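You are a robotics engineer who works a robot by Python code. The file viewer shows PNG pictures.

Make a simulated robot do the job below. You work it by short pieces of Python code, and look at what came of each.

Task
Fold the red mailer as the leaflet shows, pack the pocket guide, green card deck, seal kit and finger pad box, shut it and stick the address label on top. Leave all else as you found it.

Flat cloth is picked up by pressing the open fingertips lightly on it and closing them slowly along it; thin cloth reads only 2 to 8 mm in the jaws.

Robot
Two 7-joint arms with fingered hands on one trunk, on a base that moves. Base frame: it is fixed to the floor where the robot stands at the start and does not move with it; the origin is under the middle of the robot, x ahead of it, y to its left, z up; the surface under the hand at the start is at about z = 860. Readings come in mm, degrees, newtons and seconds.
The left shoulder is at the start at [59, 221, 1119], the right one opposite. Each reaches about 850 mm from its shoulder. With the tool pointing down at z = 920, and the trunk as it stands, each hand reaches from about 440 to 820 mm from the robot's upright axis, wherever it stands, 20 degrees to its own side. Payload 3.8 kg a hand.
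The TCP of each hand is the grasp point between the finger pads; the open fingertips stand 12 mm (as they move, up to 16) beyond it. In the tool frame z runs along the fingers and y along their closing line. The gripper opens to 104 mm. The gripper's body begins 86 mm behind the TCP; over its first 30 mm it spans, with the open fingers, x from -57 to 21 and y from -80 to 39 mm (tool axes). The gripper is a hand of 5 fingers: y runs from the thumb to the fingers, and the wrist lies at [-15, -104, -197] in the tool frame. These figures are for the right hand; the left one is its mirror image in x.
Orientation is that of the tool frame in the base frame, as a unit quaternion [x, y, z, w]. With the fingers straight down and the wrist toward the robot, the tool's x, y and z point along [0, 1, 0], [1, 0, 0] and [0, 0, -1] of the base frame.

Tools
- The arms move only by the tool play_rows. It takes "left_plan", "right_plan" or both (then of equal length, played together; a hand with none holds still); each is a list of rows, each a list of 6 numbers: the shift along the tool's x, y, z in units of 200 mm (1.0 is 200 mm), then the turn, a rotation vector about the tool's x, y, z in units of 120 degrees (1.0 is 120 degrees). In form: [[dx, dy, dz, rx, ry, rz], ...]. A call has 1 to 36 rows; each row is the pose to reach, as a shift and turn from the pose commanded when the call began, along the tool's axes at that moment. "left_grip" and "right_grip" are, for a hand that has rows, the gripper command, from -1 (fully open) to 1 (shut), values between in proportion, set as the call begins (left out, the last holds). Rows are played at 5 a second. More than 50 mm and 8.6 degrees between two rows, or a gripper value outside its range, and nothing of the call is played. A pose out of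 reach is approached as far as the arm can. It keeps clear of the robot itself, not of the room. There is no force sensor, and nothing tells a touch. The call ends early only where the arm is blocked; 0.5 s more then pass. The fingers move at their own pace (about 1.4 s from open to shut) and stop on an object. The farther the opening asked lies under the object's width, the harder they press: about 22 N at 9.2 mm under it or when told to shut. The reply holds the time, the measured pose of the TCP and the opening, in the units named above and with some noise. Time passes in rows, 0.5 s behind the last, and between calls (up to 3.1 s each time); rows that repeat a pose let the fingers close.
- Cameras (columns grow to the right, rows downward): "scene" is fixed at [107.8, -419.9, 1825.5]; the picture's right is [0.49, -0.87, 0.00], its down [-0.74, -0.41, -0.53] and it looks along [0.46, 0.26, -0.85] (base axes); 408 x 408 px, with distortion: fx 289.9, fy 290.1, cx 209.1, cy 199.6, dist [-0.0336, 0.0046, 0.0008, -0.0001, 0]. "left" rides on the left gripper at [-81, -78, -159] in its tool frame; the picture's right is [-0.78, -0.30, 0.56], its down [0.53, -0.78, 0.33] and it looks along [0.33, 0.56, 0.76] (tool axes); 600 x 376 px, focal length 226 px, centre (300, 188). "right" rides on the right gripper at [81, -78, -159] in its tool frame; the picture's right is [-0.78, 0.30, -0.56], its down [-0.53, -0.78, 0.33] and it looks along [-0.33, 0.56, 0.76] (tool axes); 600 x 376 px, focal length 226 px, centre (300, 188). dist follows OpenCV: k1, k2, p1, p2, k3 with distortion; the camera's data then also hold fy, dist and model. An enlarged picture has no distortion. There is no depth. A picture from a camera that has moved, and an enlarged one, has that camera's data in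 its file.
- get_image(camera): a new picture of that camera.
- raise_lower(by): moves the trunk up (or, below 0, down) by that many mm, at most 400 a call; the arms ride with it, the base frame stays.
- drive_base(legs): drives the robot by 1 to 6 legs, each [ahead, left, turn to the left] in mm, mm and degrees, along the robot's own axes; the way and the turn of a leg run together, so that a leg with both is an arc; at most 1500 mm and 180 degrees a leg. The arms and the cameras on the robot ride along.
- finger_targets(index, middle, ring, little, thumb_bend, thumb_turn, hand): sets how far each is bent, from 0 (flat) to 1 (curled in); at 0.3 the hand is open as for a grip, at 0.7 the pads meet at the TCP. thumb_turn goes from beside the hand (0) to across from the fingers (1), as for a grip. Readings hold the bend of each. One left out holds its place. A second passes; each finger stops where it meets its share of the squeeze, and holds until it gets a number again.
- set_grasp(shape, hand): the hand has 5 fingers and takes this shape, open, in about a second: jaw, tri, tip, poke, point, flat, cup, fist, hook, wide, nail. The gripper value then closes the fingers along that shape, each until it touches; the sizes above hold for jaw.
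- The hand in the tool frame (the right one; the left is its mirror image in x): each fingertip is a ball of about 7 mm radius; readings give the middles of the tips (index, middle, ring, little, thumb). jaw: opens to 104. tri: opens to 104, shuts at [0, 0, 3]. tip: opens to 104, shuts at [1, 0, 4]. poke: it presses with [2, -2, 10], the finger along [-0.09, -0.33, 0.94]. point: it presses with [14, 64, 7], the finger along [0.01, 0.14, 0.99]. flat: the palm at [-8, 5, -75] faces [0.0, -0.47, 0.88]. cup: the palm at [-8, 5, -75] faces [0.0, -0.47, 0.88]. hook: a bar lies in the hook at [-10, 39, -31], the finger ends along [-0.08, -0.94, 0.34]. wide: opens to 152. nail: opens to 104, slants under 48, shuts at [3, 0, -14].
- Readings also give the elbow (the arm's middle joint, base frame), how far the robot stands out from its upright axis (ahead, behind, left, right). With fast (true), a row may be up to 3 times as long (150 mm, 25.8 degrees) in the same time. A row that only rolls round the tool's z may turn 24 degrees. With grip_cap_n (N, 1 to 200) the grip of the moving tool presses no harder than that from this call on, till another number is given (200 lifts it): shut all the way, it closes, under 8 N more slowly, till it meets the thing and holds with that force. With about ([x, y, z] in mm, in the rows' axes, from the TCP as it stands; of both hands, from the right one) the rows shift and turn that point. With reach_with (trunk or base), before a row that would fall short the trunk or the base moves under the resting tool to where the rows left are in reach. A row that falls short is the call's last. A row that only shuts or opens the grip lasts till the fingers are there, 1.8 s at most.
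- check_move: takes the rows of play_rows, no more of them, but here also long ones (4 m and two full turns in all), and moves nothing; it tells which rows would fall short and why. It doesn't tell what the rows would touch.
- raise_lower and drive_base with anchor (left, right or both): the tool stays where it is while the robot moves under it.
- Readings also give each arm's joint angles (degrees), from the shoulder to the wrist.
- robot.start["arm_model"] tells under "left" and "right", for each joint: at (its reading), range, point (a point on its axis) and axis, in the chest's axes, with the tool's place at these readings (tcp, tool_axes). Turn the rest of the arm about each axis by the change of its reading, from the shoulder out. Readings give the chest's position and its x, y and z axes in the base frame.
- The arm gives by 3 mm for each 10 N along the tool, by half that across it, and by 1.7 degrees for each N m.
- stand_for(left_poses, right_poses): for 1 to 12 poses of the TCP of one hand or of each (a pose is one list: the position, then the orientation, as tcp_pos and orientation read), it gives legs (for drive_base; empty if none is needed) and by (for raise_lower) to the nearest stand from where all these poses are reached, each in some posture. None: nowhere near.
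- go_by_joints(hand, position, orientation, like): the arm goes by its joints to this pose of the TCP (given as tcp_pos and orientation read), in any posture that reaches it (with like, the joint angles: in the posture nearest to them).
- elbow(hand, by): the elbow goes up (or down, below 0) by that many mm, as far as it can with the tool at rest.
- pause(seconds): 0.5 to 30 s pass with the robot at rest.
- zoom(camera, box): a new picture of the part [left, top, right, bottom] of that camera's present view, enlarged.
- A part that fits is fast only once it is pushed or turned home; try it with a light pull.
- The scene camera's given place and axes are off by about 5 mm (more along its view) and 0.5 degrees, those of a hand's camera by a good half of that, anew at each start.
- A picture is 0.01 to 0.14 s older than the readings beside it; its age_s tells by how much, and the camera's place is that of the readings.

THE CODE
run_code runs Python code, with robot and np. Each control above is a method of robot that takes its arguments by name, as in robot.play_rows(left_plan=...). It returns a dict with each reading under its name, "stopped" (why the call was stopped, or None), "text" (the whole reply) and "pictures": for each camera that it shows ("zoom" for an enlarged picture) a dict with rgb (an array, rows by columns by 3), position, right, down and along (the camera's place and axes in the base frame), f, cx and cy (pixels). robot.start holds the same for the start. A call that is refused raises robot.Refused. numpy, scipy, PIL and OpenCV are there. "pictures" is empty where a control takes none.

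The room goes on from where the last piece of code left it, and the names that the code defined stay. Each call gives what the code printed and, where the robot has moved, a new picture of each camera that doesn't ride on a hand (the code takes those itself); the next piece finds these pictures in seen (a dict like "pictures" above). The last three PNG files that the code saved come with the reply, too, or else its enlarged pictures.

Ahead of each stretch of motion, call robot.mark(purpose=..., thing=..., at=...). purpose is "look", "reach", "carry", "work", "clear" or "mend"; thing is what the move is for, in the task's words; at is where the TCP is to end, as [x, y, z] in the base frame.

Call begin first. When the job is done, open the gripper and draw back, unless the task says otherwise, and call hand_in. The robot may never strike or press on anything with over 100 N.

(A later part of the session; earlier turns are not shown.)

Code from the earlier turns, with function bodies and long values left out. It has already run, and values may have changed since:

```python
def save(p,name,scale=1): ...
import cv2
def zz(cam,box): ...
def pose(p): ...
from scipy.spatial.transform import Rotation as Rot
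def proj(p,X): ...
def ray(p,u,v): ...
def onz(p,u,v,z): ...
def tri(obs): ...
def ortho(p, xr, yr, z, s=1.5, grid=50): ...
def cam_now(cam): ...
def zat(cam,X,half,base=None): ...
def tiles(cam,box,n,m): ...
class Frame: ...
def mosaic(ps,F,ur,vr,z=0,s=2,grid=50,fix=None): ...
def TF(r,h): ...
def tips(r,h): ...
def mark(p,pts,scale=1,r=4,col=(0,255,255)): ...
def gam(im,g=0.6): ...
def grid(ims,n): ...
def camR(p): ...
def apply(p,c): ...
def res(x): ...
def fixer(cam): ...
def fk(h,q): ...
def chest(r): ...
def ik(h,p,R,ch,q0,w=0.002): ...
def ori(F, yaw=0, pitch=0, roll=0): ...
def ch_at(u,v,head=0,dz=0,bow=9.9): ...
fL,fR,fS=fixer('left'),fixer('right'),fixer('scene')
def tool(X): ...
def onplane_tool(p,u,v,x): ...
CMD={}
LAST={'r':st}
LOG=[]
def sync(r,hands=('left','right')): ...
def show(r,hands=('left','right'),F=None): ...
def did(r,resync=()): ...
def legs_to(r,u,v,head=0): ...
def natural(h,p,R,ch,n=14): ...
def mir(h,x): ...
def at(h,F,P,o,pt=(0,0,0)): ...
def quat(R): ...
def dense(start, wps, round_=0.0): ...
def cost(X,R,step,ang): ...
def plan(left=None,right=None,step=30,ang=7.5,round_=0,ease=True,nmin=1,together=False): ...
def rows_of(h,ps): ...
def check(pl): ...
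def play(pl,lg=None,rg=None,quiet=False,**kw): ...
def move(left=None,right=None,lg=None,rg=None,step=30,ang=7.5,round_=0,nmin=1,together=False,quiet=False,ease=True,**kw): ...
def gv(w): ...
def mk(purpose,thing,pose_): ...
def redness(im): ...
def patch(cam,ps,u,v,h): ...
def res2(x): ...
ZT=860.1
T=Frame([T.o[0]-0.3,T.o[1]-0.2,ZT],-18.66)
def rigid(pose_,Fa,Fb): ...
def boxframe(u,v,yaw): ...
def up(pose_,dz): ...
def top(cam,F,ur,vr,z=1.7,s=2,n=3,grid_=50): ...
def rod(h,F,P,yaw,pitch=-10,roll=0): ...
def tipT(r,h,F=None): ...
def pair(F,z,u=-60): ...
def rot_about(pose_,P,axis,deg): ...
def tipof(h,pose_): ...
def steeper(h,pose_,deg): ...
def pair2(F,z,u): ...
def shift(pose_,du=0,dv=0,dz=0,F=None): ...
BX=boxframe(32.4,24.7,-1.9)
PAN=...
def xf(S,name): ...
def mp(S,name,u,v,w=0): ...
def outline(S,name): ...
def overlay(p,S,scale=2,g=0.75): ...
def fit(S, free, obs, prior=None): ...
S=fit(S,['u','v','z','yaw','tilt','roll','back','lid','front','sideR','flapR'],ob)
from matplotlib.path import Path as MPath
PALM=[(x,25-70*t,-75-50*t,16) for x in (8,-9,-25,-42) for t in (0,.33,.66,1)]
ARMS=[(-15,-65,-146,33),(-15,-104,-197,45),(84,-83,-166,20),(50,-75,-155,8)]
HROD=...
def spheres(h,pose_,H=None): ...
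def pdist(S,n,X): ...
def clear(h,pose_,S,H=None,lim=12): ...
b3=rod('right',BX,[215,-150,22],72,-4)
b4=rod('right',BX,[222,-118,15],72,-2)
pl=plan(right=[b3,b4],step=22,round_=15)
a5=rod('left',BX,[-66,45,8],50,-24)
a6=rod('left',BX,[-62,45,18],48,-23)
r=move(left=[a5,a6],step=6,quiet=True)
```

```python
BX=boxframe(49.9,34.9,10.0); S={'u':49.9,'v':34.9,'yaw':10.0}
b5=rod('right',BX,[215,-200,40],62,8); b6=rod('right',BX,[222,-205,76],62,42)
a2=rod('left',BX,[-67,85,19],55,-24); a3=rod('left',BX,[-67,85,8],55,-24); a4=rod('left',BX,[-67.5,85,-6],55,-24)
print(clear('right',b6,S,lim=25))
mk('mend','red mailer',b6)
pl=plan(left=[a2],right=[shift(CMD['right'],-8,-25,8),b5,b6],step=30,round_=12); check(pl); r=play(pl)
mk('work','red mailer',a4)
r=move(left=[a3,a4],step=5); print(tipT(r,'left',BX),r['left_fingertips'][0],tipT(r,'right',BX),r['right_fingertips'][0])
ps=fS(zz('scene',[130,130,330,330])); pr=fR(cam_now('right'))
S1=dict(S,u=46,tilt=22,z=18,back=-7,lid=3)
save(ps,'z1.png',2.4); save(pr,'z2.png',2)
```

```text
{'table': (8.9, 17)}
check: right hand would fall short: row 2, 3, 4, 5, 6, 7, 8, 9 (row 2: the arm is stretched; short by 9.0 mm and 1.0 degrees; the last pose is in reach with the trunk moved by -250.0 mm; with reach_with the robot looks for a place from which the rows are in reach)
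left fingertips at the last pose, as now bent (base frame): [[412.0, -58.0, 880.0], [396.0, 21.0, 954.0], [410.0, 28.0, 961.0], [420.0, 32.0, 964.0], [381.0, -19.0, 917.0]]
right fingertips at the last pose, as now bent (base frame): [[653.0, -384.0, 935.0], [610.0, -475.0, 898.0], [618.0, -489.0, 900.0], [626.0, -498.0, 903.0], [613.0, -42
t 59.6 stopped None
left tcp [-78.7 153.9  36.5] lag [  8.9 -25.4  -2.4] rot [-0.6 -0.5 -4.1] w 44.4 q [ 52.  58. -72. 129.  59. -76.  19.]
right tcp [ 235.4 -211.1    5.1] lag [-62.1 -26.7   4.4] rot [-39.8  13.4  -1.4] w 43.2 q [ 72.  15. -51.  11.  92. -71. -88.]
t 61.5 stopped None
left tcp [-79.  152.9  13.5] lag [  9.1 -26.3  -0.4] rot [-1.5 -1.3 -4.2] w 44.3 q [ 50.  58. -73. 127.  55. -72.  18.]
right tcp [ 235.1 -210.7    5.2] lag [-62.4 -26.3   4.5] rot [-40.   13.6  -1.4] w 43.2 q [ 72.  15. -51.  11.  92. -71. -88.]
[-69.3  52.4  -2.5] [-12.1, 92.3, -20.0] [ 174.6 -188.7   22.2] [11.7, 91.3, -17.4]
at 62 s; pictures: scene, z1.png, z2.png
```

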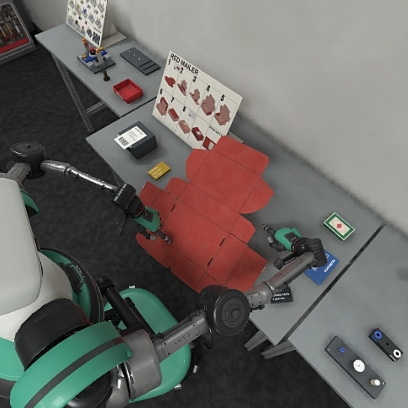

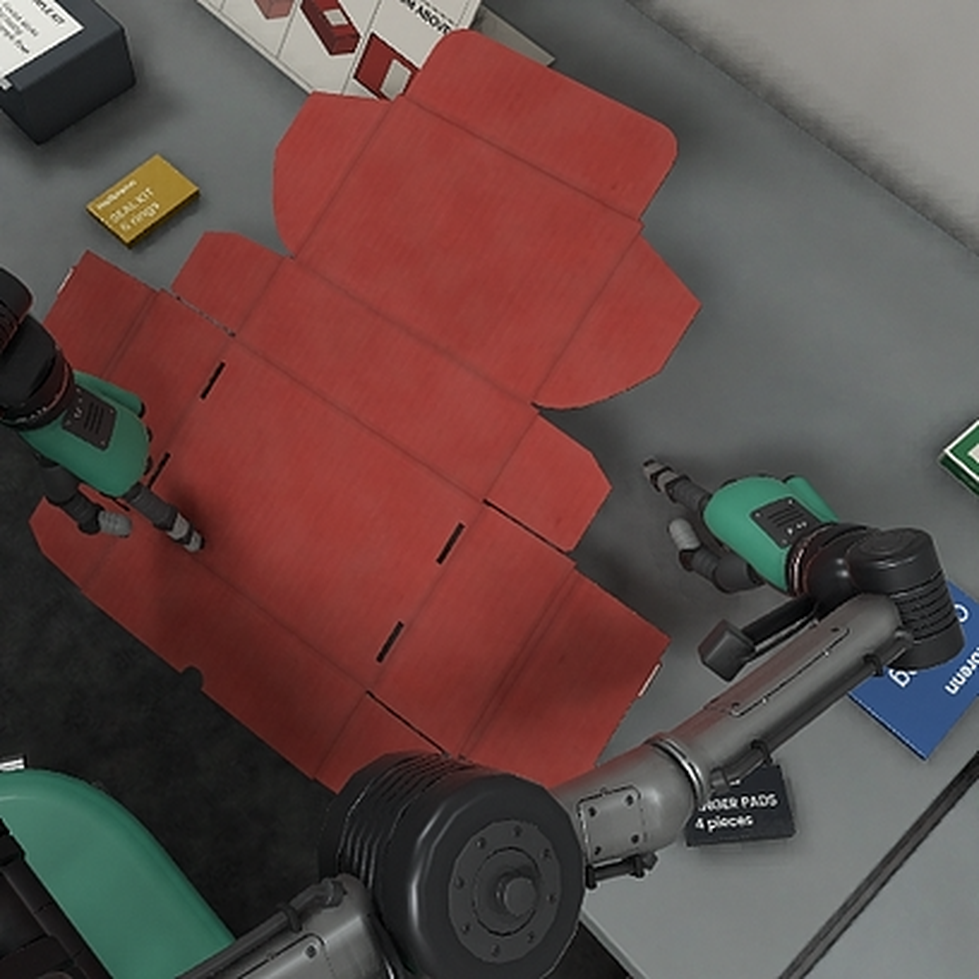

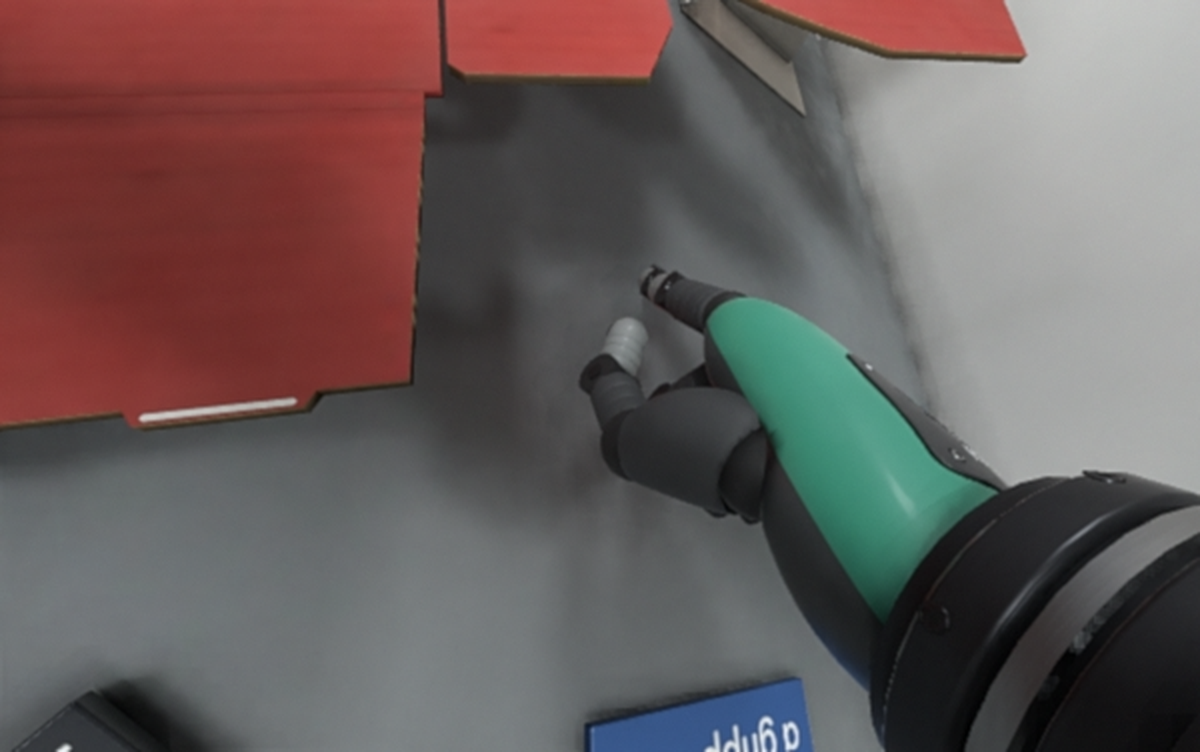

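```python
print(LOG[-2]['text'][:300])
sync(r); CMD['left']=up(CMD['left'],-1.0)
def check(pl,hard=True):
    n=len(next(iter(pl.values())))
    r_=robot.check_move(**{h+'_plan':rows_of(h,ps if n<=36 else [ps[int(i)] for i in np.linspace(0,n-1,36)]) for h,ps in pl.items()})
    ok=r_['text'].startswith('every row is in reach')
    if not ok:
        print('check:',r_['text'][:700])
        if hard: raise RuntimeError('out of reach')
    return ok
def play(pl,lg=None,rg=None,quiet=False,chk=True,**kw):
    if chk and 'reach_with' not in kw: check(pl)
    n=len(next(iter(pl.values())))
    for i in range(0,n,36):
        a={h+'_plan':rows_of(h,ps[i:i+36]) for h,ps in pl.items()}
        if lg is not None and i==0: a['left_grip']=lg
        if rg is not None and i==0: a['right_grip']=rg
        r=did(robot.play_rows(**a,**kw))
        for h,ps in pl.items(): CMD[h]=ps[i:i+36][-1]
        far=max(np.linalg.norm(TF(r,h)[0]-CMD[h][0]) for h in pl)
        if r['stopped'] or far>14 or not r['text'].startswith('t:'):
            print('NOTE',r['stopped'],r['text'].split('t: ')[0][:500]); show(r)
            if r['stopped'] or far>14: sync(r,tuple(pl)); raise RuntimeError('stopped or short')
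    if not quiet: show(r)
    return r
k=2.4
ob=[(ps,'base',40.6,114.3,212/k,380/k),(ps,'base',40.6,-114.3,451/k,543/k),(ps,'base',-40.6,-114.3,390/k,642/k),(ps,'lid',302,110.3,405/k,95/k),(ps,'lid',302,-110.3,643/k,222/k),(ps,'lid',152,-110.3,535/k,406/k),
 (ps,'flapR',272,-175.8,701/k,306/k),(ps,'flapL',272,175.8,311/k,93/k),(ps,'innerR',71,-275.7,670/k,637/k),(ps,'earBR',134,-189.7,611/k,486/k),
 (pr,'flapR',272,-175.8,1024/2,56/2),(pr,'flapR',218,-175.8,887/2,53/2),(pr,'earBR',134,-189.7,651/2,77/2),(pr,'innerR',71,-275.7,412/2,381/2)]
S1=fit(S1,['u','v','z','yaw','tilt','roll','back','lid'],ob)
for n,u,v in [('flapR',218,-175.8),('flapR',272,-175.8),('lid',220,-110),('lid',152,-110),('earBR',134,-190)]: print(n,T.l(mp(S1,n,u,v)).round())
ch=chest(r); SH=ch[1]@np.array([39.7,-221,0.2])+ch[0]
def wdist(pose_): return np.linalg.norm(pose_[0]+pose_[1]@np.array([-15,-104,-197.])-SH)
print('now',wdist(CMD['right']),'earlier ok',wdist(b4))
for fu in (225,240,255):
  for yaw in (55,60,65,70):
    P=T.l(mp(S1,'flapR',fu,-128)); 
    b=rod('right',T,[P[0],P[1],P[2]-24],yaw,44)
    print(fu,yaw,T.l(tipof('right',b)).round(),round(wdist(b)),clear('right',b,S1,lim=22))
```

```text
t: 59.6
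left_tcp_pos: [379.1, 5.9, 896.6]
left_orientation: [0.961, 0.189, -0.039, -0.197]
left_grip_width: 44.4
left_shape: fingers
left_bend: [0.04, 1.0, 1.0, 1.0, 1.0, 0.84]
left_fingertips: [[-10.3, 92.0, -19.5], [9.5, -6.8, -57.0], [24.8, -9.8, -63.3], [35.7, -10.7, -66.8], [-21.3, 35.0, -35.1]
fit rms 1.83 {'u': 42.6, 'v': 34.8, 'z': 21.3, 'yaw': 11.6, 'tilt': 29.6, 'roll': -6.8, 'back': -4.7, 'lid': 1.7}
flapR [ 258. -100.  140.]
flapR [305. -91. 164.]
lid [250. -35. 134.]
lid [191. -47. 103.]
earBR [ 186. -129.  104.]
now 624.4471200477536 earlier ok 617.1691126549672
225 55 [257. -52. 114.] 578 {'lid': (18.3, 0), 'earBR': (3.9, 20), 'flapR': (4.6, 3), 'innerR': (-9.2, 35)}
225 60 [257. -52. 114.] 597 {'lid': (18.3, 0), 'earBR': (12.6, 20), 'flapR': (5.9, 3), 'innerR': (7.4, 35)}
225 65 [257. -52. 114.] 617 {'lid': (18.3, 0), 'earBR': (20.1, 19), 'flapR': (7.3, 3), 'innerR': (6.3, 38)}
225 70 [257. -52. 114.] 638 {'lid': (18.3, 0), 'flapR': (8.7, 3), 'innerR': (8.9, 37)}
240 55 [270. -50. 121.] 585 {'lid': (18.3, 0), 'earBR': (10.7, 20), 'flapR': (4.6, 3), 'innerR': (4.8, 35)}
240 60 [270. -50. 121.] 605 {'lid': (18.3, 0), 'earBR': (20.5, 20), 'flapR': (5.9, 3), 'innerR': (12.4, 38)}
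240 65 [270. -50. 121.] 625 {'lid': (18.3, 0), 'flapR': (7.3, 3), 'innerR': (8.5, 38)}
240 70 [270. -50. 121.] 646 {'lid': (18.3, 0), 'flapR': (8.7, 3), 'innerR': (8.2, 37)}
255 55 [283. -47. 127.] 594 {'lid': (18.3, 0), 'flapR': (1.8, 4), 'innerR': (18.8, 36)}
255 60 [283. -47. 127.] 613 {'lid': (18.3, 0), 'flapR': (4.0, 4), 'innerR': (15.7, 38)}
255 65 [283. -47. 127.] 634 {'lid': (18.3, 0), 'flapR': (6.3, 4), 'innerR': (12.4, 37)}
255 70 [283. -47. 127.] 655 {'lid': (18.3, 0), 'flapR': (8.5, 4), 'innerR': (8.2, 37)}
at 62 s; pictures: none, as the robot has not moved
```

```python
mk('mend','red mailer',up(CMD['left'],24))
r=move(left=[up(CMD['left'],24)],step=6,quiet=True)
r=did(robot.drive_base(legs=legs_to(r,-378,17,14),anchor='both'),('left','right')); show(r); print(r['robot x, y, heading'],T.l(np.r_[r['robot x, y, heading'][:2],ZT]))
ch=chest(r); SH=ch[1]@np.array([39.7,-221,0.2])+ch[0]; print(T.l(SH))
print(tipT(r,'left'),tipT(r,'right'),r['left_fingertips'][0],r['right_fingertips'][0])
top('scene',T,(-150,450),(-380,380),s=1.8).save('z1.png')
```

```text
t 63.9 stopped None
left tcp [-78.1 154.1  36.8] lag [0. 0. 0.] rot [0. 0. 0.] w 46.2 q [ 53.  57. -73. 128.  59. -76.  19.]
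right tcp [ 236.  -209.4    5.8] lag [0. 0. 0.] rot [0. 0. 0.] w 43.7 q [ 75.  12. -49.   2.  91. -71. -93.]
[33.4, -20.8, -18.1] [-397.7    17.97    0.  ]
[-368.09 -205.15  386.95]
[-23.7  75.2  20. ] [ 255.9 -119.3   24.8] [-10.5, 94.2, -22.1] [11.1, 91.6, -19.2]
at 64 s; pictures: scene, z1.png
```

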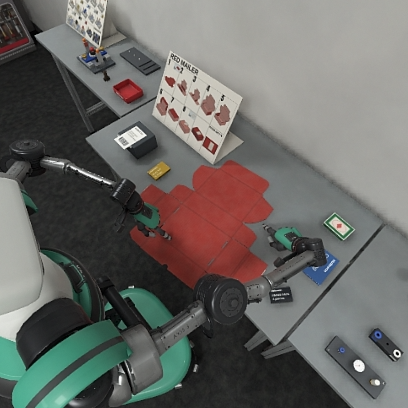

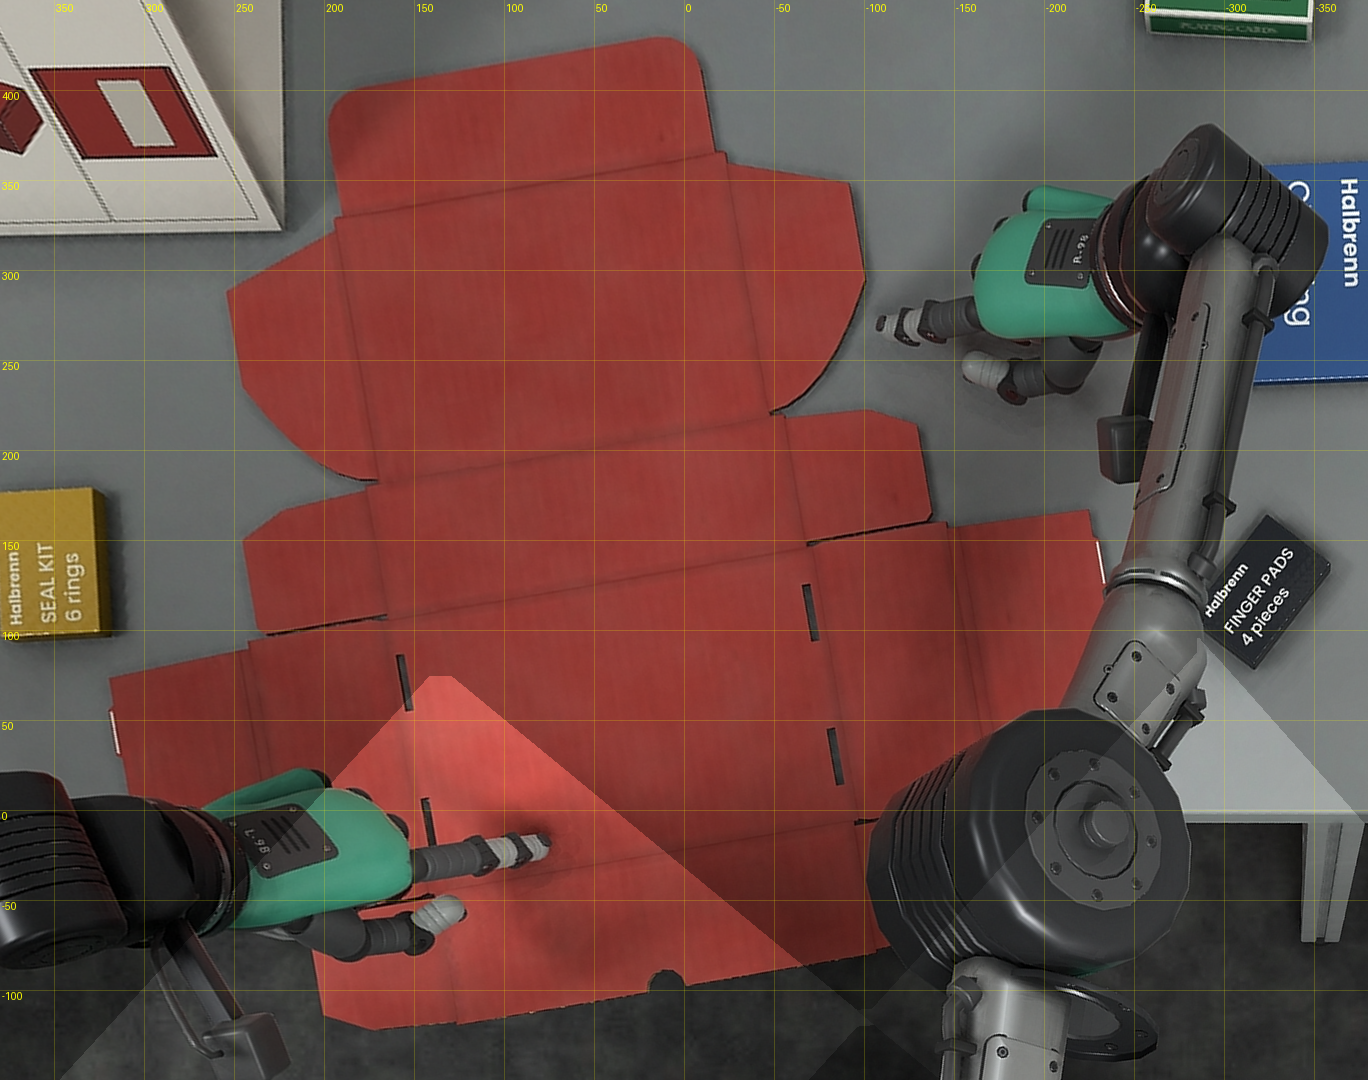

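```python
print(r['text'][:200])
b5=rod('right',T,[225,-128,50],62,10); b6=rod('right',T,[240,-125,82],58,38)
mk('mend','red mailer',b6)
r=move(right=[b5,b6],step=25,round_=15)
r=did(robot.drive_base(legs=legs_to(r,-378,17,14),anchor='both')); show(r); sync(r); print(r['robot x, y, heading'],T.l(np.r_[r['robot x, y, heading'][:2],ZT]))
ch=chest(r); SH=ch[1]@np.array([39.7,-221,0.2])+ch[0]; print(T.l(SH))
print(tipT(r,'left'),tipT(r,'right'),r['left_fingertips'][0],r['right_fingertips'][0])
def tipped(S0,deg):
    # pose of the blank turned about the table edge
    Q=Rot.from_euler('y',-deg,degrees=True); c=Q.apply([S0['u'],S0['v'],0]); e=(Q*Rot.from_euler('z',S0['yaw'],degrees=True)).as_euler('ZYX',degrees=True)
    return dict(S0,u=c[0],v=c[1],z=c[2],yaw=e[0],tilt=-e[1],roll=e[2],back=-4.7,lid=1.7)
for deg in (16,19,22):
  S1=tipped(S,deg)
  for yaw in (70,76):
    P=T.l(mp(S1,'flapR',240,-128)); b=rod('right',T,[P[0],P[1],73],yaw,42); w=rod('right',T,[P[0]-20,P[1]-65,73],yaw,42)
    print(deg,yaw,P.round(),round(wdist(b)),round(wdist(w)),clear('right',b,S1,lim=22),clear('right',w,S1,lim=15))
```

```text
t: 63.9
left_tcp_pos: [379.7, 5.9, 896.9]
left_orientation: [0.961, 0.189, -0.039, -0.197]
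left_grip_width: 46.2
left_shape: fingers
left_bend: [0.01, 1.0, 1.0, 1.0, 1.0, 0.84]
left_fingertips: [[-10.
check: right hand would fall short: row 1, 2, 3, 4, 5, 6, 7 (row 1: joint 4 at its end (1 is at the shoulder); short by 14.0 mm and 4.0 degrees; another posture of the arm reaches the last pose; with reach_with the robot looks for a place from which the rows are in reach)
right fingertips at the last pose, as now bent (base frame): [[591.0, -360.0, 942.0], [526.0, -440.0, 911.0], [530.0, -455.0, 914.0], [536.0, -466.0, 917.0], [543.0, -386.0, 920.0]]
Traceback (most recent call last):
  File "code37", line 5, in <module>
    r=move(right=[b5,b6],step=25,round_=15)
  File "code14", line 55, in move
    return play(plan(left,right,step,ang,round_,ease,nmin,together),lg,rg,quiet,**kw)
  File "code35", line 13, in play
    if chk and 'reach_with' not in kw: check(pl)
                                       ~~~~~^^^^
  File "code35", line 10, in check
    if hard: raise RuntimeError('out of reach')
             ^^^^^^^^^^^^^^^^^^^^^^^^^^^^^^^^^^
RuntimeError: out of reach
at 64 s; pictures: scene
```

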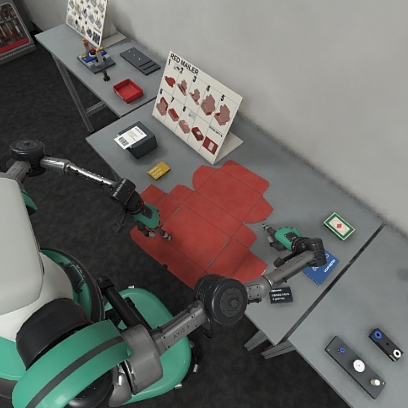

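```python
r=LAST['r']; ch=chest(r); q0=np.array(r['right_joint angles'])
def fkw(h,q,ch):
    a,b,pts=fk(h,q); return (ch[1]@a+ch[0],ch[1]@b),pts@ch[1].T+ch[0]
b6=rod('right',T,[240,-128,100],58,30)
q1,er=ik('right',*b6,ch,np.array([55,20,-45,55,85,-50,-60.])); print(q0,q1.round(),er)
for s_ in np.linspace(0,1,9):
    p_,pts=fkw('right',q0+(q1-q0)*s_,ch); print(round(s_,2),T.l(tipof('right',p_)).round(),clear('right',p_,S,lim=40),T.l(pts[3]).round())
```

```text
[ 74.6  11.6 -49.2   2.1  91.2 -70.9 -92.7] [ 38.  34. -24.  60. 105. -58. -78.] 0.007533943151226788
0.0 [ 256. -121.   24.] {'earBR': (35.7, 0), 'flapR': (33.4, 0), 'table': (17.4, 0)} [ -86. -238.  314.]
0.12 [ 259. -109.   21.] {'earBR': (33.5, 0), 'flapR': (21.8, 0), 'table': (11.6, 12)} [ -94. -253.  294.]
0.25 [ 261. -102.   21.] {'earBR': (30.6, 15), 'flapR': (17.2, 0), 'table': (6.4, 12)} [-105. -268.  274.]
0.38 [262. -99.  26.] {'earBR': (28.4, 16), 'flapR': (19.9, 0), 'innerR': (38.9, 17), 'table': (5.7, 12)} [-117. -283.  256.]
0.5 [ 261. -100.   35.] {'earBR': (28.8, 16), 'flapR': (28.3, 0), 'innerR': (36.9, 17), 'table': (9.1, 12)} [-131. -298.  240.]
0.62 [ 259. -104.   47.] {'earBR': (34.1, 16), 'innerR': (35.7, 17), 'table': (15.8, 14)} [-147. -312.  226.]
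0.75 [ 255. -111.   62.] {'innerR': (36.6, 17), 'table': (25.2, 14)} [-165. -327.  214.]
0.88 [ 249. -120.   80.] {'table': (37.8, 14)} [-183. -341.  204.]
1.0 [ 240. -128.  100.] {} [-202. -354.  197.]
at 64 s; pictures: none, as the robot has not moved
```

```python
for tgt,qi in [(rod('right',T,[235,-135,110],60,15),[65,25,-55,55,90,-55,-70]),(rod('right',T,[235,-150,110],62,10),[70,25,-60,50,90,-60,-70]),(rod('right',T,[230,-150,90],64,5),[70,25,-60,50,90,-60,-70])]:
    q1,er=ik('right',*tgt,ch,np.array(qi,float)); out=[]
    for s_ in np.linspace(0,1,9):
        p_,pts=fkw('right',q0+(q1-q0)*s_,ch); out.append(min([v[0] for v in clear('right',p_,S,lim=200).values()]))
    print(q1.round(),round(er,2),round(wdist(tgt)),out)
```

```text
[ 51.  45. -46.  67. 104. -57. -62.] 0.01 551 [17.4, 24.1, 31.6, 38.9, 47.3, 56.7, 66.7, 76.9, 87.0]
[ 57.  45. -52.  63. 104. -62. -63.] 0.01 560 [17.4, 28.1, 39.5, 49.8, 59.6, 69.1, 78.1, 86.3, 93.6]
[ 60.  44. -55.  61. 101. -64. -62.] 0.01 566 [17.4, 27.4, 37.5, 47.2, 56.4, 64.2, 70.7, 76.1, 80.3]
at 64 s; pictures: none, as the robot has not moved
```

```python
tgt=rod('right',T,[235,-150,105],62,12)
mk('mend','red mailer',tgt)
r=did(robot.go_by_joints(hand='right',position=tgt[0].tolist(),orientation=quat(tgt[1]),like=[57,45,-52,63,104,-62,-63])); CMD['right']=tgt; show(r)
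r=did(robot.drive_base(legs=legs_to(r,-378,17,14),anchor='both')); show(r); sync(r); print(r['robot x, y, heading'],T.l(np.r_[r['robot x, y, heading'][:2],ZT]))
ch=chest(r); SH=ch[1]@np.array([39.7,-221,0.2])+ch[0]; print(T.l(SH))
print(tipT(r,'left'),tipT(r,'right'),r['left_fingertips'][0],r['right_fingertips'][0])
def tipped(S0,deg):
    # pose of the blank turned about the table edge
    Q=Rot.from_euler('y',-deg,degrees=True); c=Q.apply([S0['u'],S0['v'],0]); e=(Q*Rot.from_euler('z',S0['yaw'],degrees=True)).as_euler('ZYX',degrees=True)
    return dict(S0,u=c[0],v=c[1],z=c[2],yaw=e[0],tilt=-e[1],roll=e[2],back=-4.7,lid=1.7)
for deg in (19,22):
  S1=tipped(S,deg)
  for yaw in (66,71,76):
    P=T.l(mp(S1,'flapR',240,-128)); b=rod('right',T,[P[0],P[1],73],yaw,42); w=rod('right',T,[P[0]-20,P[1]-65,73],yaw,42)
    print(deg,yaw,P.round(),round(wdist(b)),round(wdist(w)),clear('right',b,S1,lim=22),clear('right',w,S1,lim=15))
```

```text
t 66.8 stopped None
left tcp [-77.7 154.3  36.5] lag [ 0.4  0.3 -0.3] rot [0. 0. 0.] w 46.2 q [ 53.  57. -73. 128.  59. -76.  19.]
right tcp [ 204.  -231.5   67.4] lag [-0.6 -0.8  0. ] rot [-0.1  0.2 -0.1] w 45.0 q [ 53.  43. -46.  62. 102. -63. -64.]
t 69.3 stopped None
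left tcp [-77.5 152.8  36.3] lag [ 0.6 -1.3 -0.5] rot [-0.1 -0.1 -0.1] w 46.2 q [ 56.  42. -76. 122.  58. -80.  12.]
right tcp [ 204.  -233.6   66.2] lag [-0.5 -2.9 -1.2] rot [-0.1 -0.2  0.2] w 43.6 q [ 29.  72. -36.  84. 118. -50. -63.]
[52.5, -29.7, -4.7] [-376.76   15.65    0.  ]
[-297.92 -194.76  386.  ]
[-23.2  73.8  19.8] [ 234.3 -153.1  104.3] [-10.5, 94.2, -22.1] [10.6, 91.4, -19.6]
19 66 [295. -50.  91.] 606 605 {'lid': (16.4, 0), 'flapR': (4.8, 3), 'innerR': (-4.1, 37), 'table': (5.9, 17)} {'flapR': (13.5, 0), 'table': (5.9, 17)}
19 71 [295. -50.  91.] 626 625 {'lid': (16.4, 0), 'flapR': (5.7, 3), 'innerR': (-1.0, 37), 'table': (5.9, 17)} {'flapR': (13.5, 0), 'table': (5.9, 17)}
19 76 [295. -50.  91.] 646 645 {'lid': (16.4, 0), 'flapR': (6.6, 3), 'innerR': (11.3, 37), 'table': (5.9, 17)} {'flapR': (13.5, 0), 'table': (5.9, 17)}
22 66 [290. -50. 107.] 602 601 {'flapR': (18.3, 3), 'innerR': (-10.0, 37), 'table': (5.9, 17)} {'table': (5.9, 17)}
22 71 [290. -50. 107.] 622 620 {'flapR': (19.3, 3), 'innerR': (-4.6, 37), 'table': (5.9, 17)} {'table': (5.9, 17)}
22 76 [290. -50. 107.] 642 640 {'flapR': (20.3, 3), 'innerR': (9.2, 37), 'table': (5.9, 17)} {'table': (5.9, 17)}
at 69 s; pictures: scene
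```

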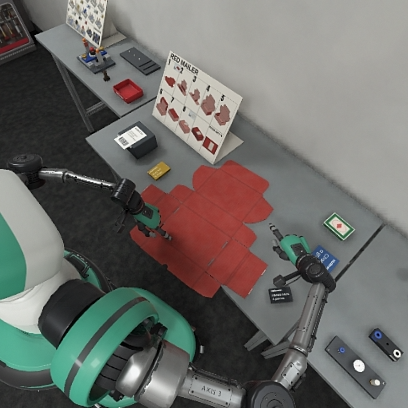

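```python
S1=tipped(S,22)
for fu in (225,240):
 for pitch in (26,32):
  for yaw in (68,74):
    P=T.l(mp(S1,'flapR',fu,-126)); b=rod('right',T,[P[0],P[1],P[2]-34],yaw,pitch,0)
    print(fu,pitch,yaw,T.l(tipof('right',b)).round(),round(wdist(b)),clear('right',b,S1,lim=25))
def lidpush(S0,al,r_,fv,yaw,pitch,off=9,roll=0):
    S2=dict(S0,back=al,lid=0); P=T.l(mp(S2,'lid',77+r_,fv,-off)); return rod('right',T,P,yaw,pitch,roll),S2
for al,r_,fv,yaw,pitch in [(25,160,-122,72,32),(40,160,-118,76,32),(55,160,-112,82,27),(70,160,-105,90,20),(85,160,-100,98,12),(100,160,-95,102,8),(115,160,-95,102,5)]:
    b,S2=lidpush(S,al,r_,fv,yaw,pitch); print(al,T.l(tipof('right',b)).round(),round(wdist(b)),clear('right',b,S2,lim=10))
for yaw,pitch,u in [(12,-12,48),(20,-18,48),(5,-18,45)]:
    a=rod('left',BX,[u,40,8],yaw,pitch)
    print(yaw,pitch,[(al,clear('left',a,dict(S,back=al),lim=8)) for al in (105,115,125)])
```

```text
225 26 68 [275. -50.  68.] 567 {'flapR': (9.1, 4)}
225 26 74 [275. -50.  68.] 592 {'flapR': (10.0, 4)}
225 32 68 [275. -50.  68.] 579 {'flapR': (12.9, 3), 'innerR': (23.5, 38), 'table': (17.0, 17)}
225 32 74 [275. -50.  68.] 603 {'flapR': (14.1, 3), 'innerR': (23.5, 37), 'table': (17.0, 17)}
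240 26 68 [289. -48.  73.] 577 {'flapR': (4.2, 4)}
240 26 74 [289. -48.  73.] 602 {'flapR': (5.7, 4)}
240 32 68 [289. -48.  73.] 588 {'flapR': (10.1, 4), 'innerR': (24.1, 37), 'table': (21.8, 17)}
240 32 74 [289. -48.  73.] 613 {'flapR': (11.7, 4), 'innerR': (24.7, 37), 'table': (21.8, 17)}
25 [293. -46.  61.] 613 {'lid': (6.9, 0), 'flapR': (-7.6, 3), 'table': (9.9, 17)}
40 [273. -46.  97.] 595 {'lid': (4.0, 0), 'flapR': (-8.5, 2)}
55 [243. -45. 127.] 574 {'lid': (1.3, 0), 'flapR': (-8.6, 2)}
70 [206. -44. 148.] 556 {'lid': (-0.7, 1), 'flapR': (-10.2, 3)}
85 [166. -46. 160.] 534 {'lid': (-0.8, 1), 'flapR': (-8.7, 19)}
100 [124. -49. 160.] 502 {'lid': (1.1, 0), 'flapR': (-8.2, 16)}
115 [ 84. -56. 150.] 461 {'lid': (1.1, 0), 'flapR': (-9.6, 16)}
12 -12 [(105, {'base': (-1.1, 0), 'table': (1.0, 0)}), (115, {'base': (-1.1, 0), 'table': (1.0, 0)}), (125, {'base': (-1.1, 0), 'lid': (-6.8, 35), 'tuck': (-30.0, 36), 'flapL': (-1.1, 35), 'table': (1.0, 0)})]
20 -18 [(105, {'base': (-1.1, 0), 'table': (1.0, 0)}), (115, {'base': (-1.1, 0), 'lid': (-1.9, 31), 'tuck': (-15.5, 36), 'flapL': (-1.2, 31), 'table': (1.0, 0)}), (125, {'base': (-1.1, 0), 'back': (5.3, 31), 'lid': (-33.8, 35), 'tuck': (-26.5, 36), 'flapL': (-25.5, 35), 'table': (1.0, 0)})]
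5 -18 [(105, {'base': (-1.1, 0), 'table': (1.0, 0)}), (115, {'base': (-1.1, 0), 'tuck': (-0.6, 36), 'table': (1.0, 0)}), (125, {'base': (-1.1, 0), 'lid': (-21.0, 35), 'tuck': (-41.4, 36), 'flapL': (1.3, 34), 'table': (1.0, 0)})]
at 69 s; pictures: none, as the robot has not moved
```

```python
a4=up(CMD['left'],-20.5); w=rod('right',T,[256,-125,72],70,30)
print(clear('right',w,S1,lim=25),clear('right',w,tipped(S,14),lim=25))
mk('work','red mailer',a4)
r=move(left=[a4],right=[w],step=6,ang=4); print(tipT(r,'left',BX),r['left_fingertips'][0],tipT(r,'right'),r['right_fingertips'][0])
ps=fS(zz('scene',[130,130,330,330])); pr=fR(cam_now('right'))
overlay(ps,S1,2.4).save('z1.png'); overlay(pr,S1,2).save('z2.png')
```

```text
{'table': (24.7, 17)} {'table': (24.7, 17)}
t 72.8 stopped None
left tcp [-75.5 150.9  17.8] lag [ 2. -2.  2.] rot [-1.2 -0.9 -0.3] w 47.7 q [ 54.  43. -77. 121.  56. -77.  11.]
right tcp [ 241.6 -193.    10. ] lag [-0.9  1.3  0.2] rot [-0.   0.1  0.1] w 43.6 q [ 34.  48. -30.  52. 128. -64. -95.]
[-63.2  44.2   5.9] [-12.0, 96.9, -25.3] [ 255.3 -124.1   72.6] [10.6, 91.4, -19.6]
at 73 s; pictures: scene, z1.png, z2.png
```

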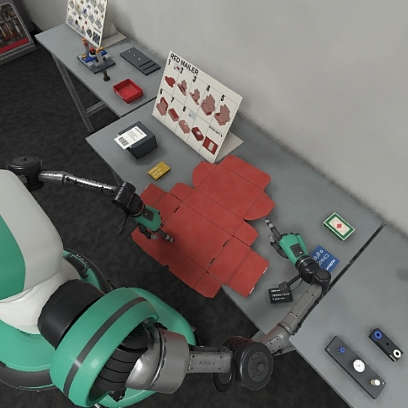

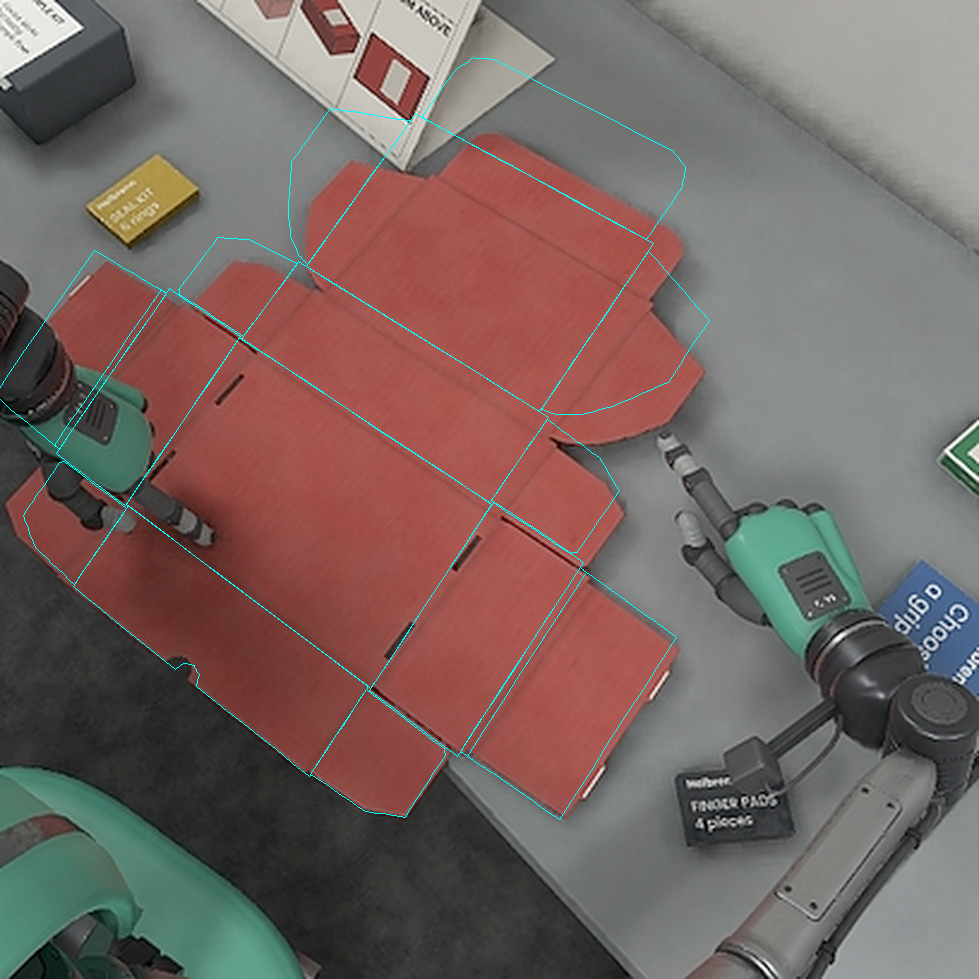

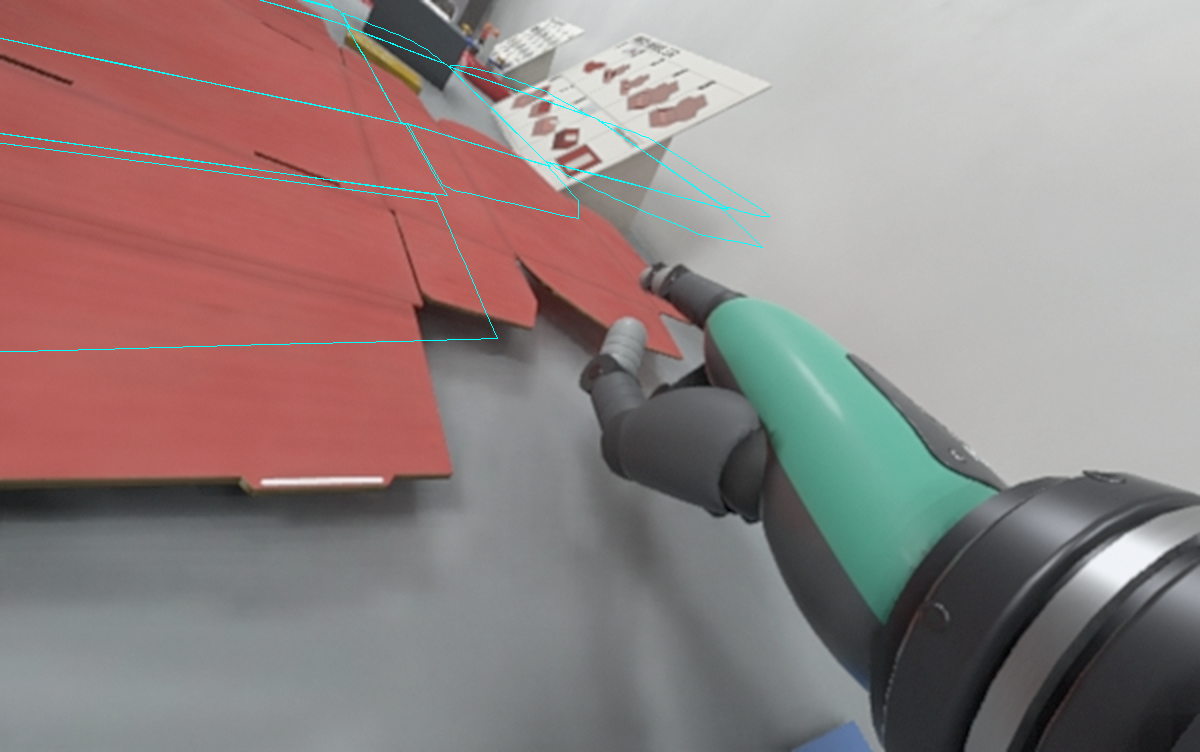

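```python
a4=shift(CMD['left'],-2,0,-6)
mk('work','red mailer',a4)
r=move(left=[a4],step=3,quiet=True); print(tipT(r,'left',BX),r['left_fingertips'][0])
ps=fS(zz('scene',[130,130,330,330])); pr=fR(cam_now('right'))
overlay(ps,S1,2.4).save('z1.png'); overlay(pr,S1,2).save('z2.png')
```

```text
[-66.3  46.3  -0.1] [-11.9, 95.4, -23.1]
at 75 s; pictures: scene, z1.png, z2.png
```

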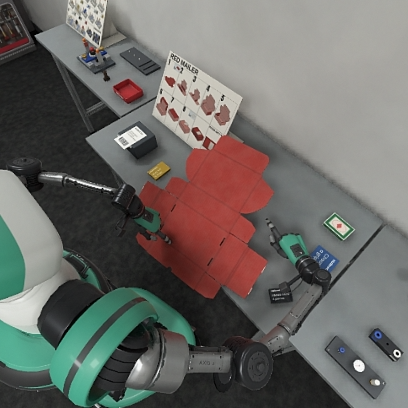

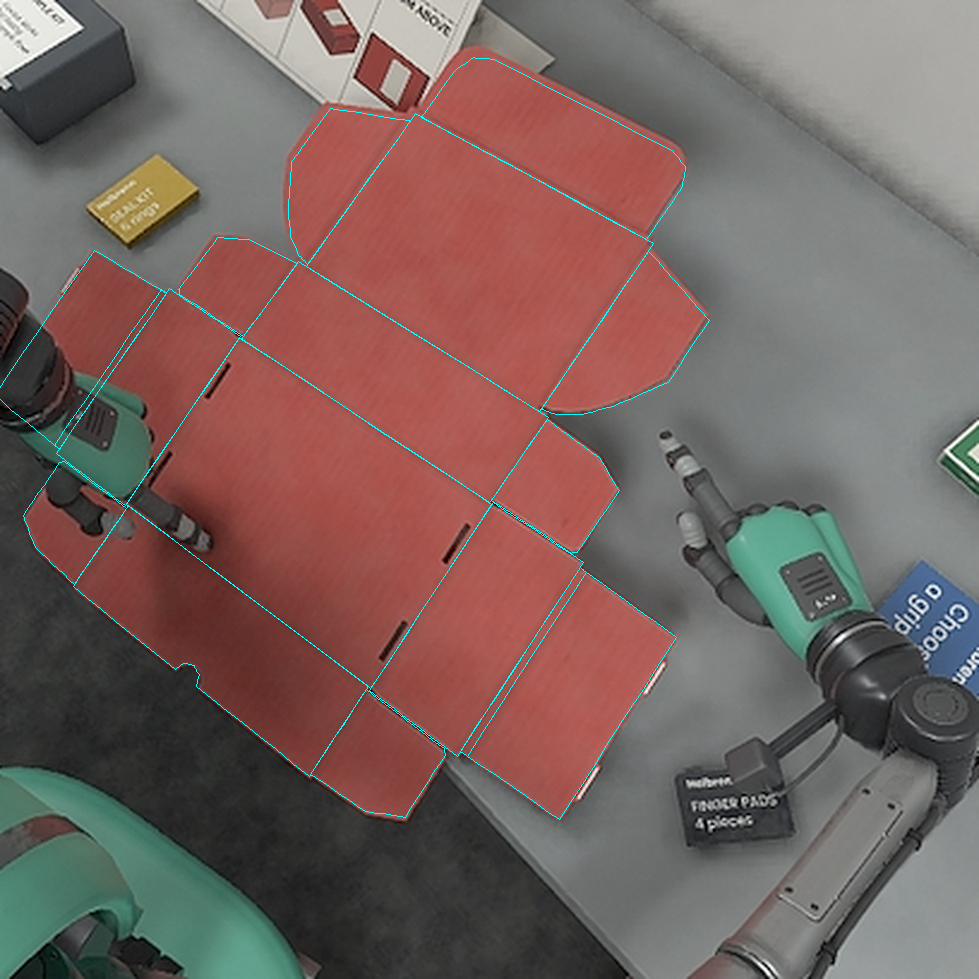

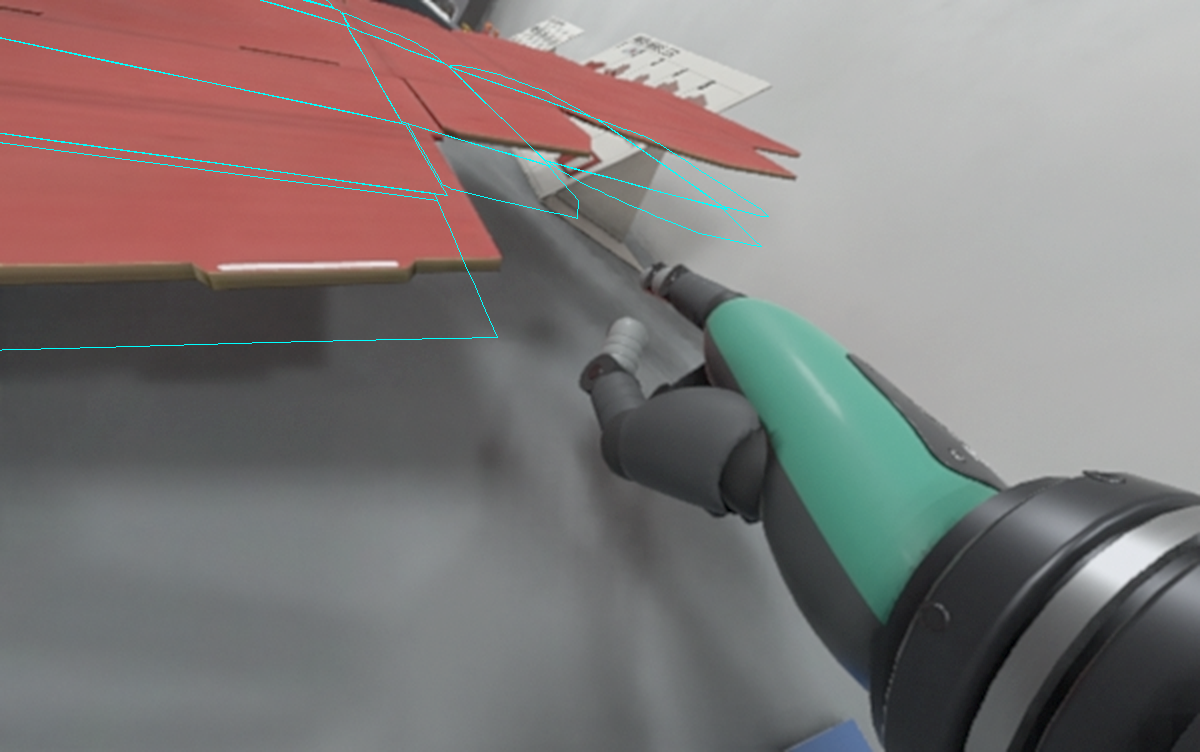

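```python
S1=tipped(S,27); b=rod('right',T,[280,-46,76],70,29)
print(clear('right',b,S1,lim=25),wdist(b))
mk('reach','red mailer',b)
r=move(right=[b],step=18,quiet=True)
a5=up(CMD['left'],12); mk('work','red mailer',a5)
r=move(left=[a5],step=3); print(tipT(r,'left',BX),r['left_fingertips'][0],tipT(r,'right'),r['right_fingertips'][0])
ps=fS(zz('scene',[130,130,330,330])); pr=fR(cam_now('right')); S1=tipped(S,20)
overlay(ps,S1,2.4).save('z1.png'); overlay(pr,S1,2).save('z2.png')
```

```text
{'innerR': (24.8, 37)} 580.5122029738857
t 79.4 stopped None
left tcp [-78.7 152.3  21.5] lag [ 0.8 -0.5 -0.3] rot [-0.1  0.1 -0.1] w 44.9 q [ 55.  42. -77. 121.  57. -79.  12.]
right tcp [ 268.1 -114.5   15.3] lag [2.  1.8 0.3] rot [ 0.1 -0.1 -0.1] w 43.7 q [ 41.  42. -36.  54. 123. -57. -88.]
[-67.6  51.7   3.7] [-10.7, 93.4, -20.4] [281.9 -44.1  77.5] [11.1, 92.2, -19.9]
at 80 s; pictures: scene, z1.png, z2.png
```

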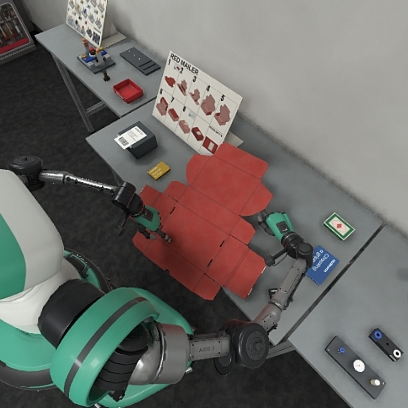

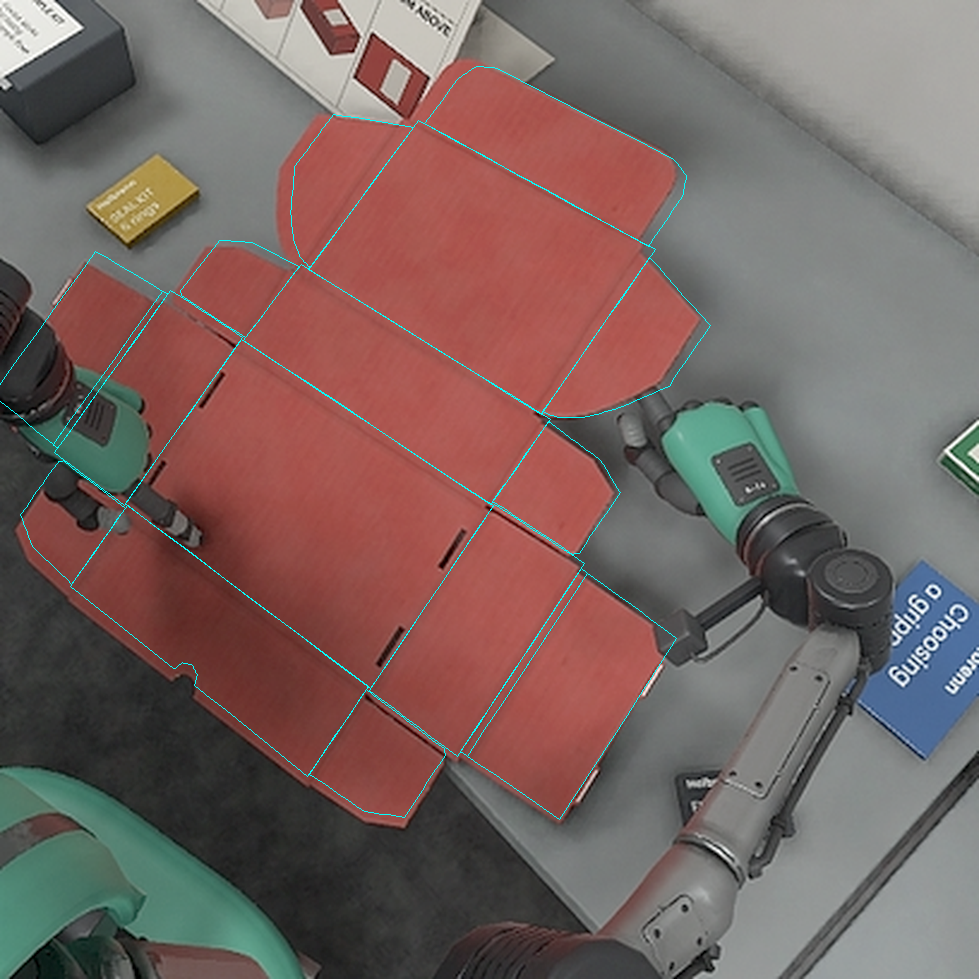

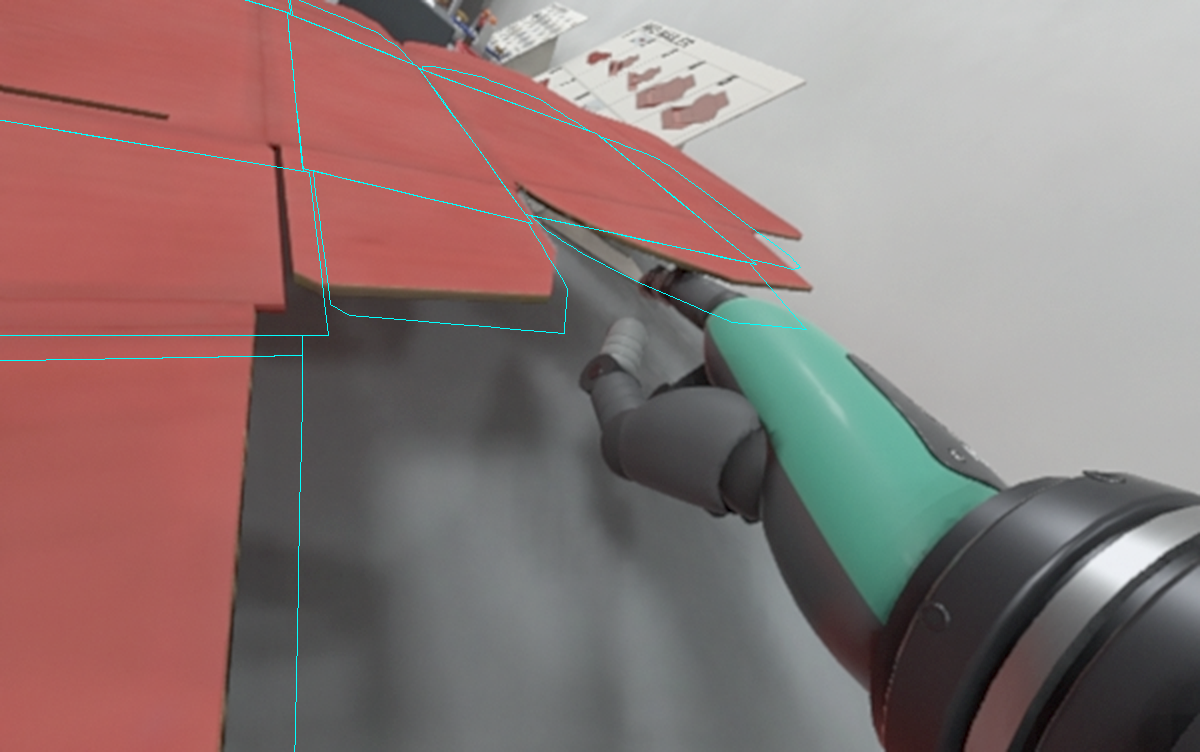

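```python
S={'u':43.5,'v':36,'yaw':10.5}; BX=boxframe(43.5,36,10.5)
a6=rod('left',BX,[-45,48,30],45,-22); a7=rod('left',BX,[38,40,56],18,-15); a8=rod('left',BX,[42,40,36],16,-15); a9=rod('left',BX,[46,40,-1],16,-15)
mk('work','red mailer',a9)
pl=plan(left=[a6,a7],step=35,round_=15); 
CMD_=dict(CMD); CMD['left']=a7; pl2=plan(left=[a8,a9],step=11); CMD.update(CMD_)
r=play({'left':pl['left']+pl2['left']}); print(tipT(r,'left',BX),r['left_fingertips'][0],tipT(r,'right'),r['right_fingertips'][0])
ps=fS(zz('scene',[130,130,330,330])); pr=fR(cam_now('right')); S1=dict(S,back=26,lid=3)
overlay(ps,S1,2.4).save('z1.png'); overlay(pr,S1,2).save('z2.png'); overlay(fL(cam_now('left')),S1,2).save('z3.png')
```

```text
t 83.2 stopped None
left tcp [ -9.7 103.1   6.7] lag [ 0.6 -0.5  2.4] rot [-0.4 -1.  -0.3] w 48.8 q [ 51.  30. -76. 112.  34. -82.  56.]
right tcp [ 266.4 -115.    15.1] lag [0.3 1.3 0.1] rot [ 0.1 -0.1 -0.1] w 43.2 q [ 41.  42. -36.  54. 123. -57. -88.]
[53.5 35.   8.1] [-12.7, 97.9, -25.8] [280.  -44.5  75.3] [11.4, 91.3, -18.1]
at 83 s; pictures: scene, z1.png, z2.png, z3.png
```

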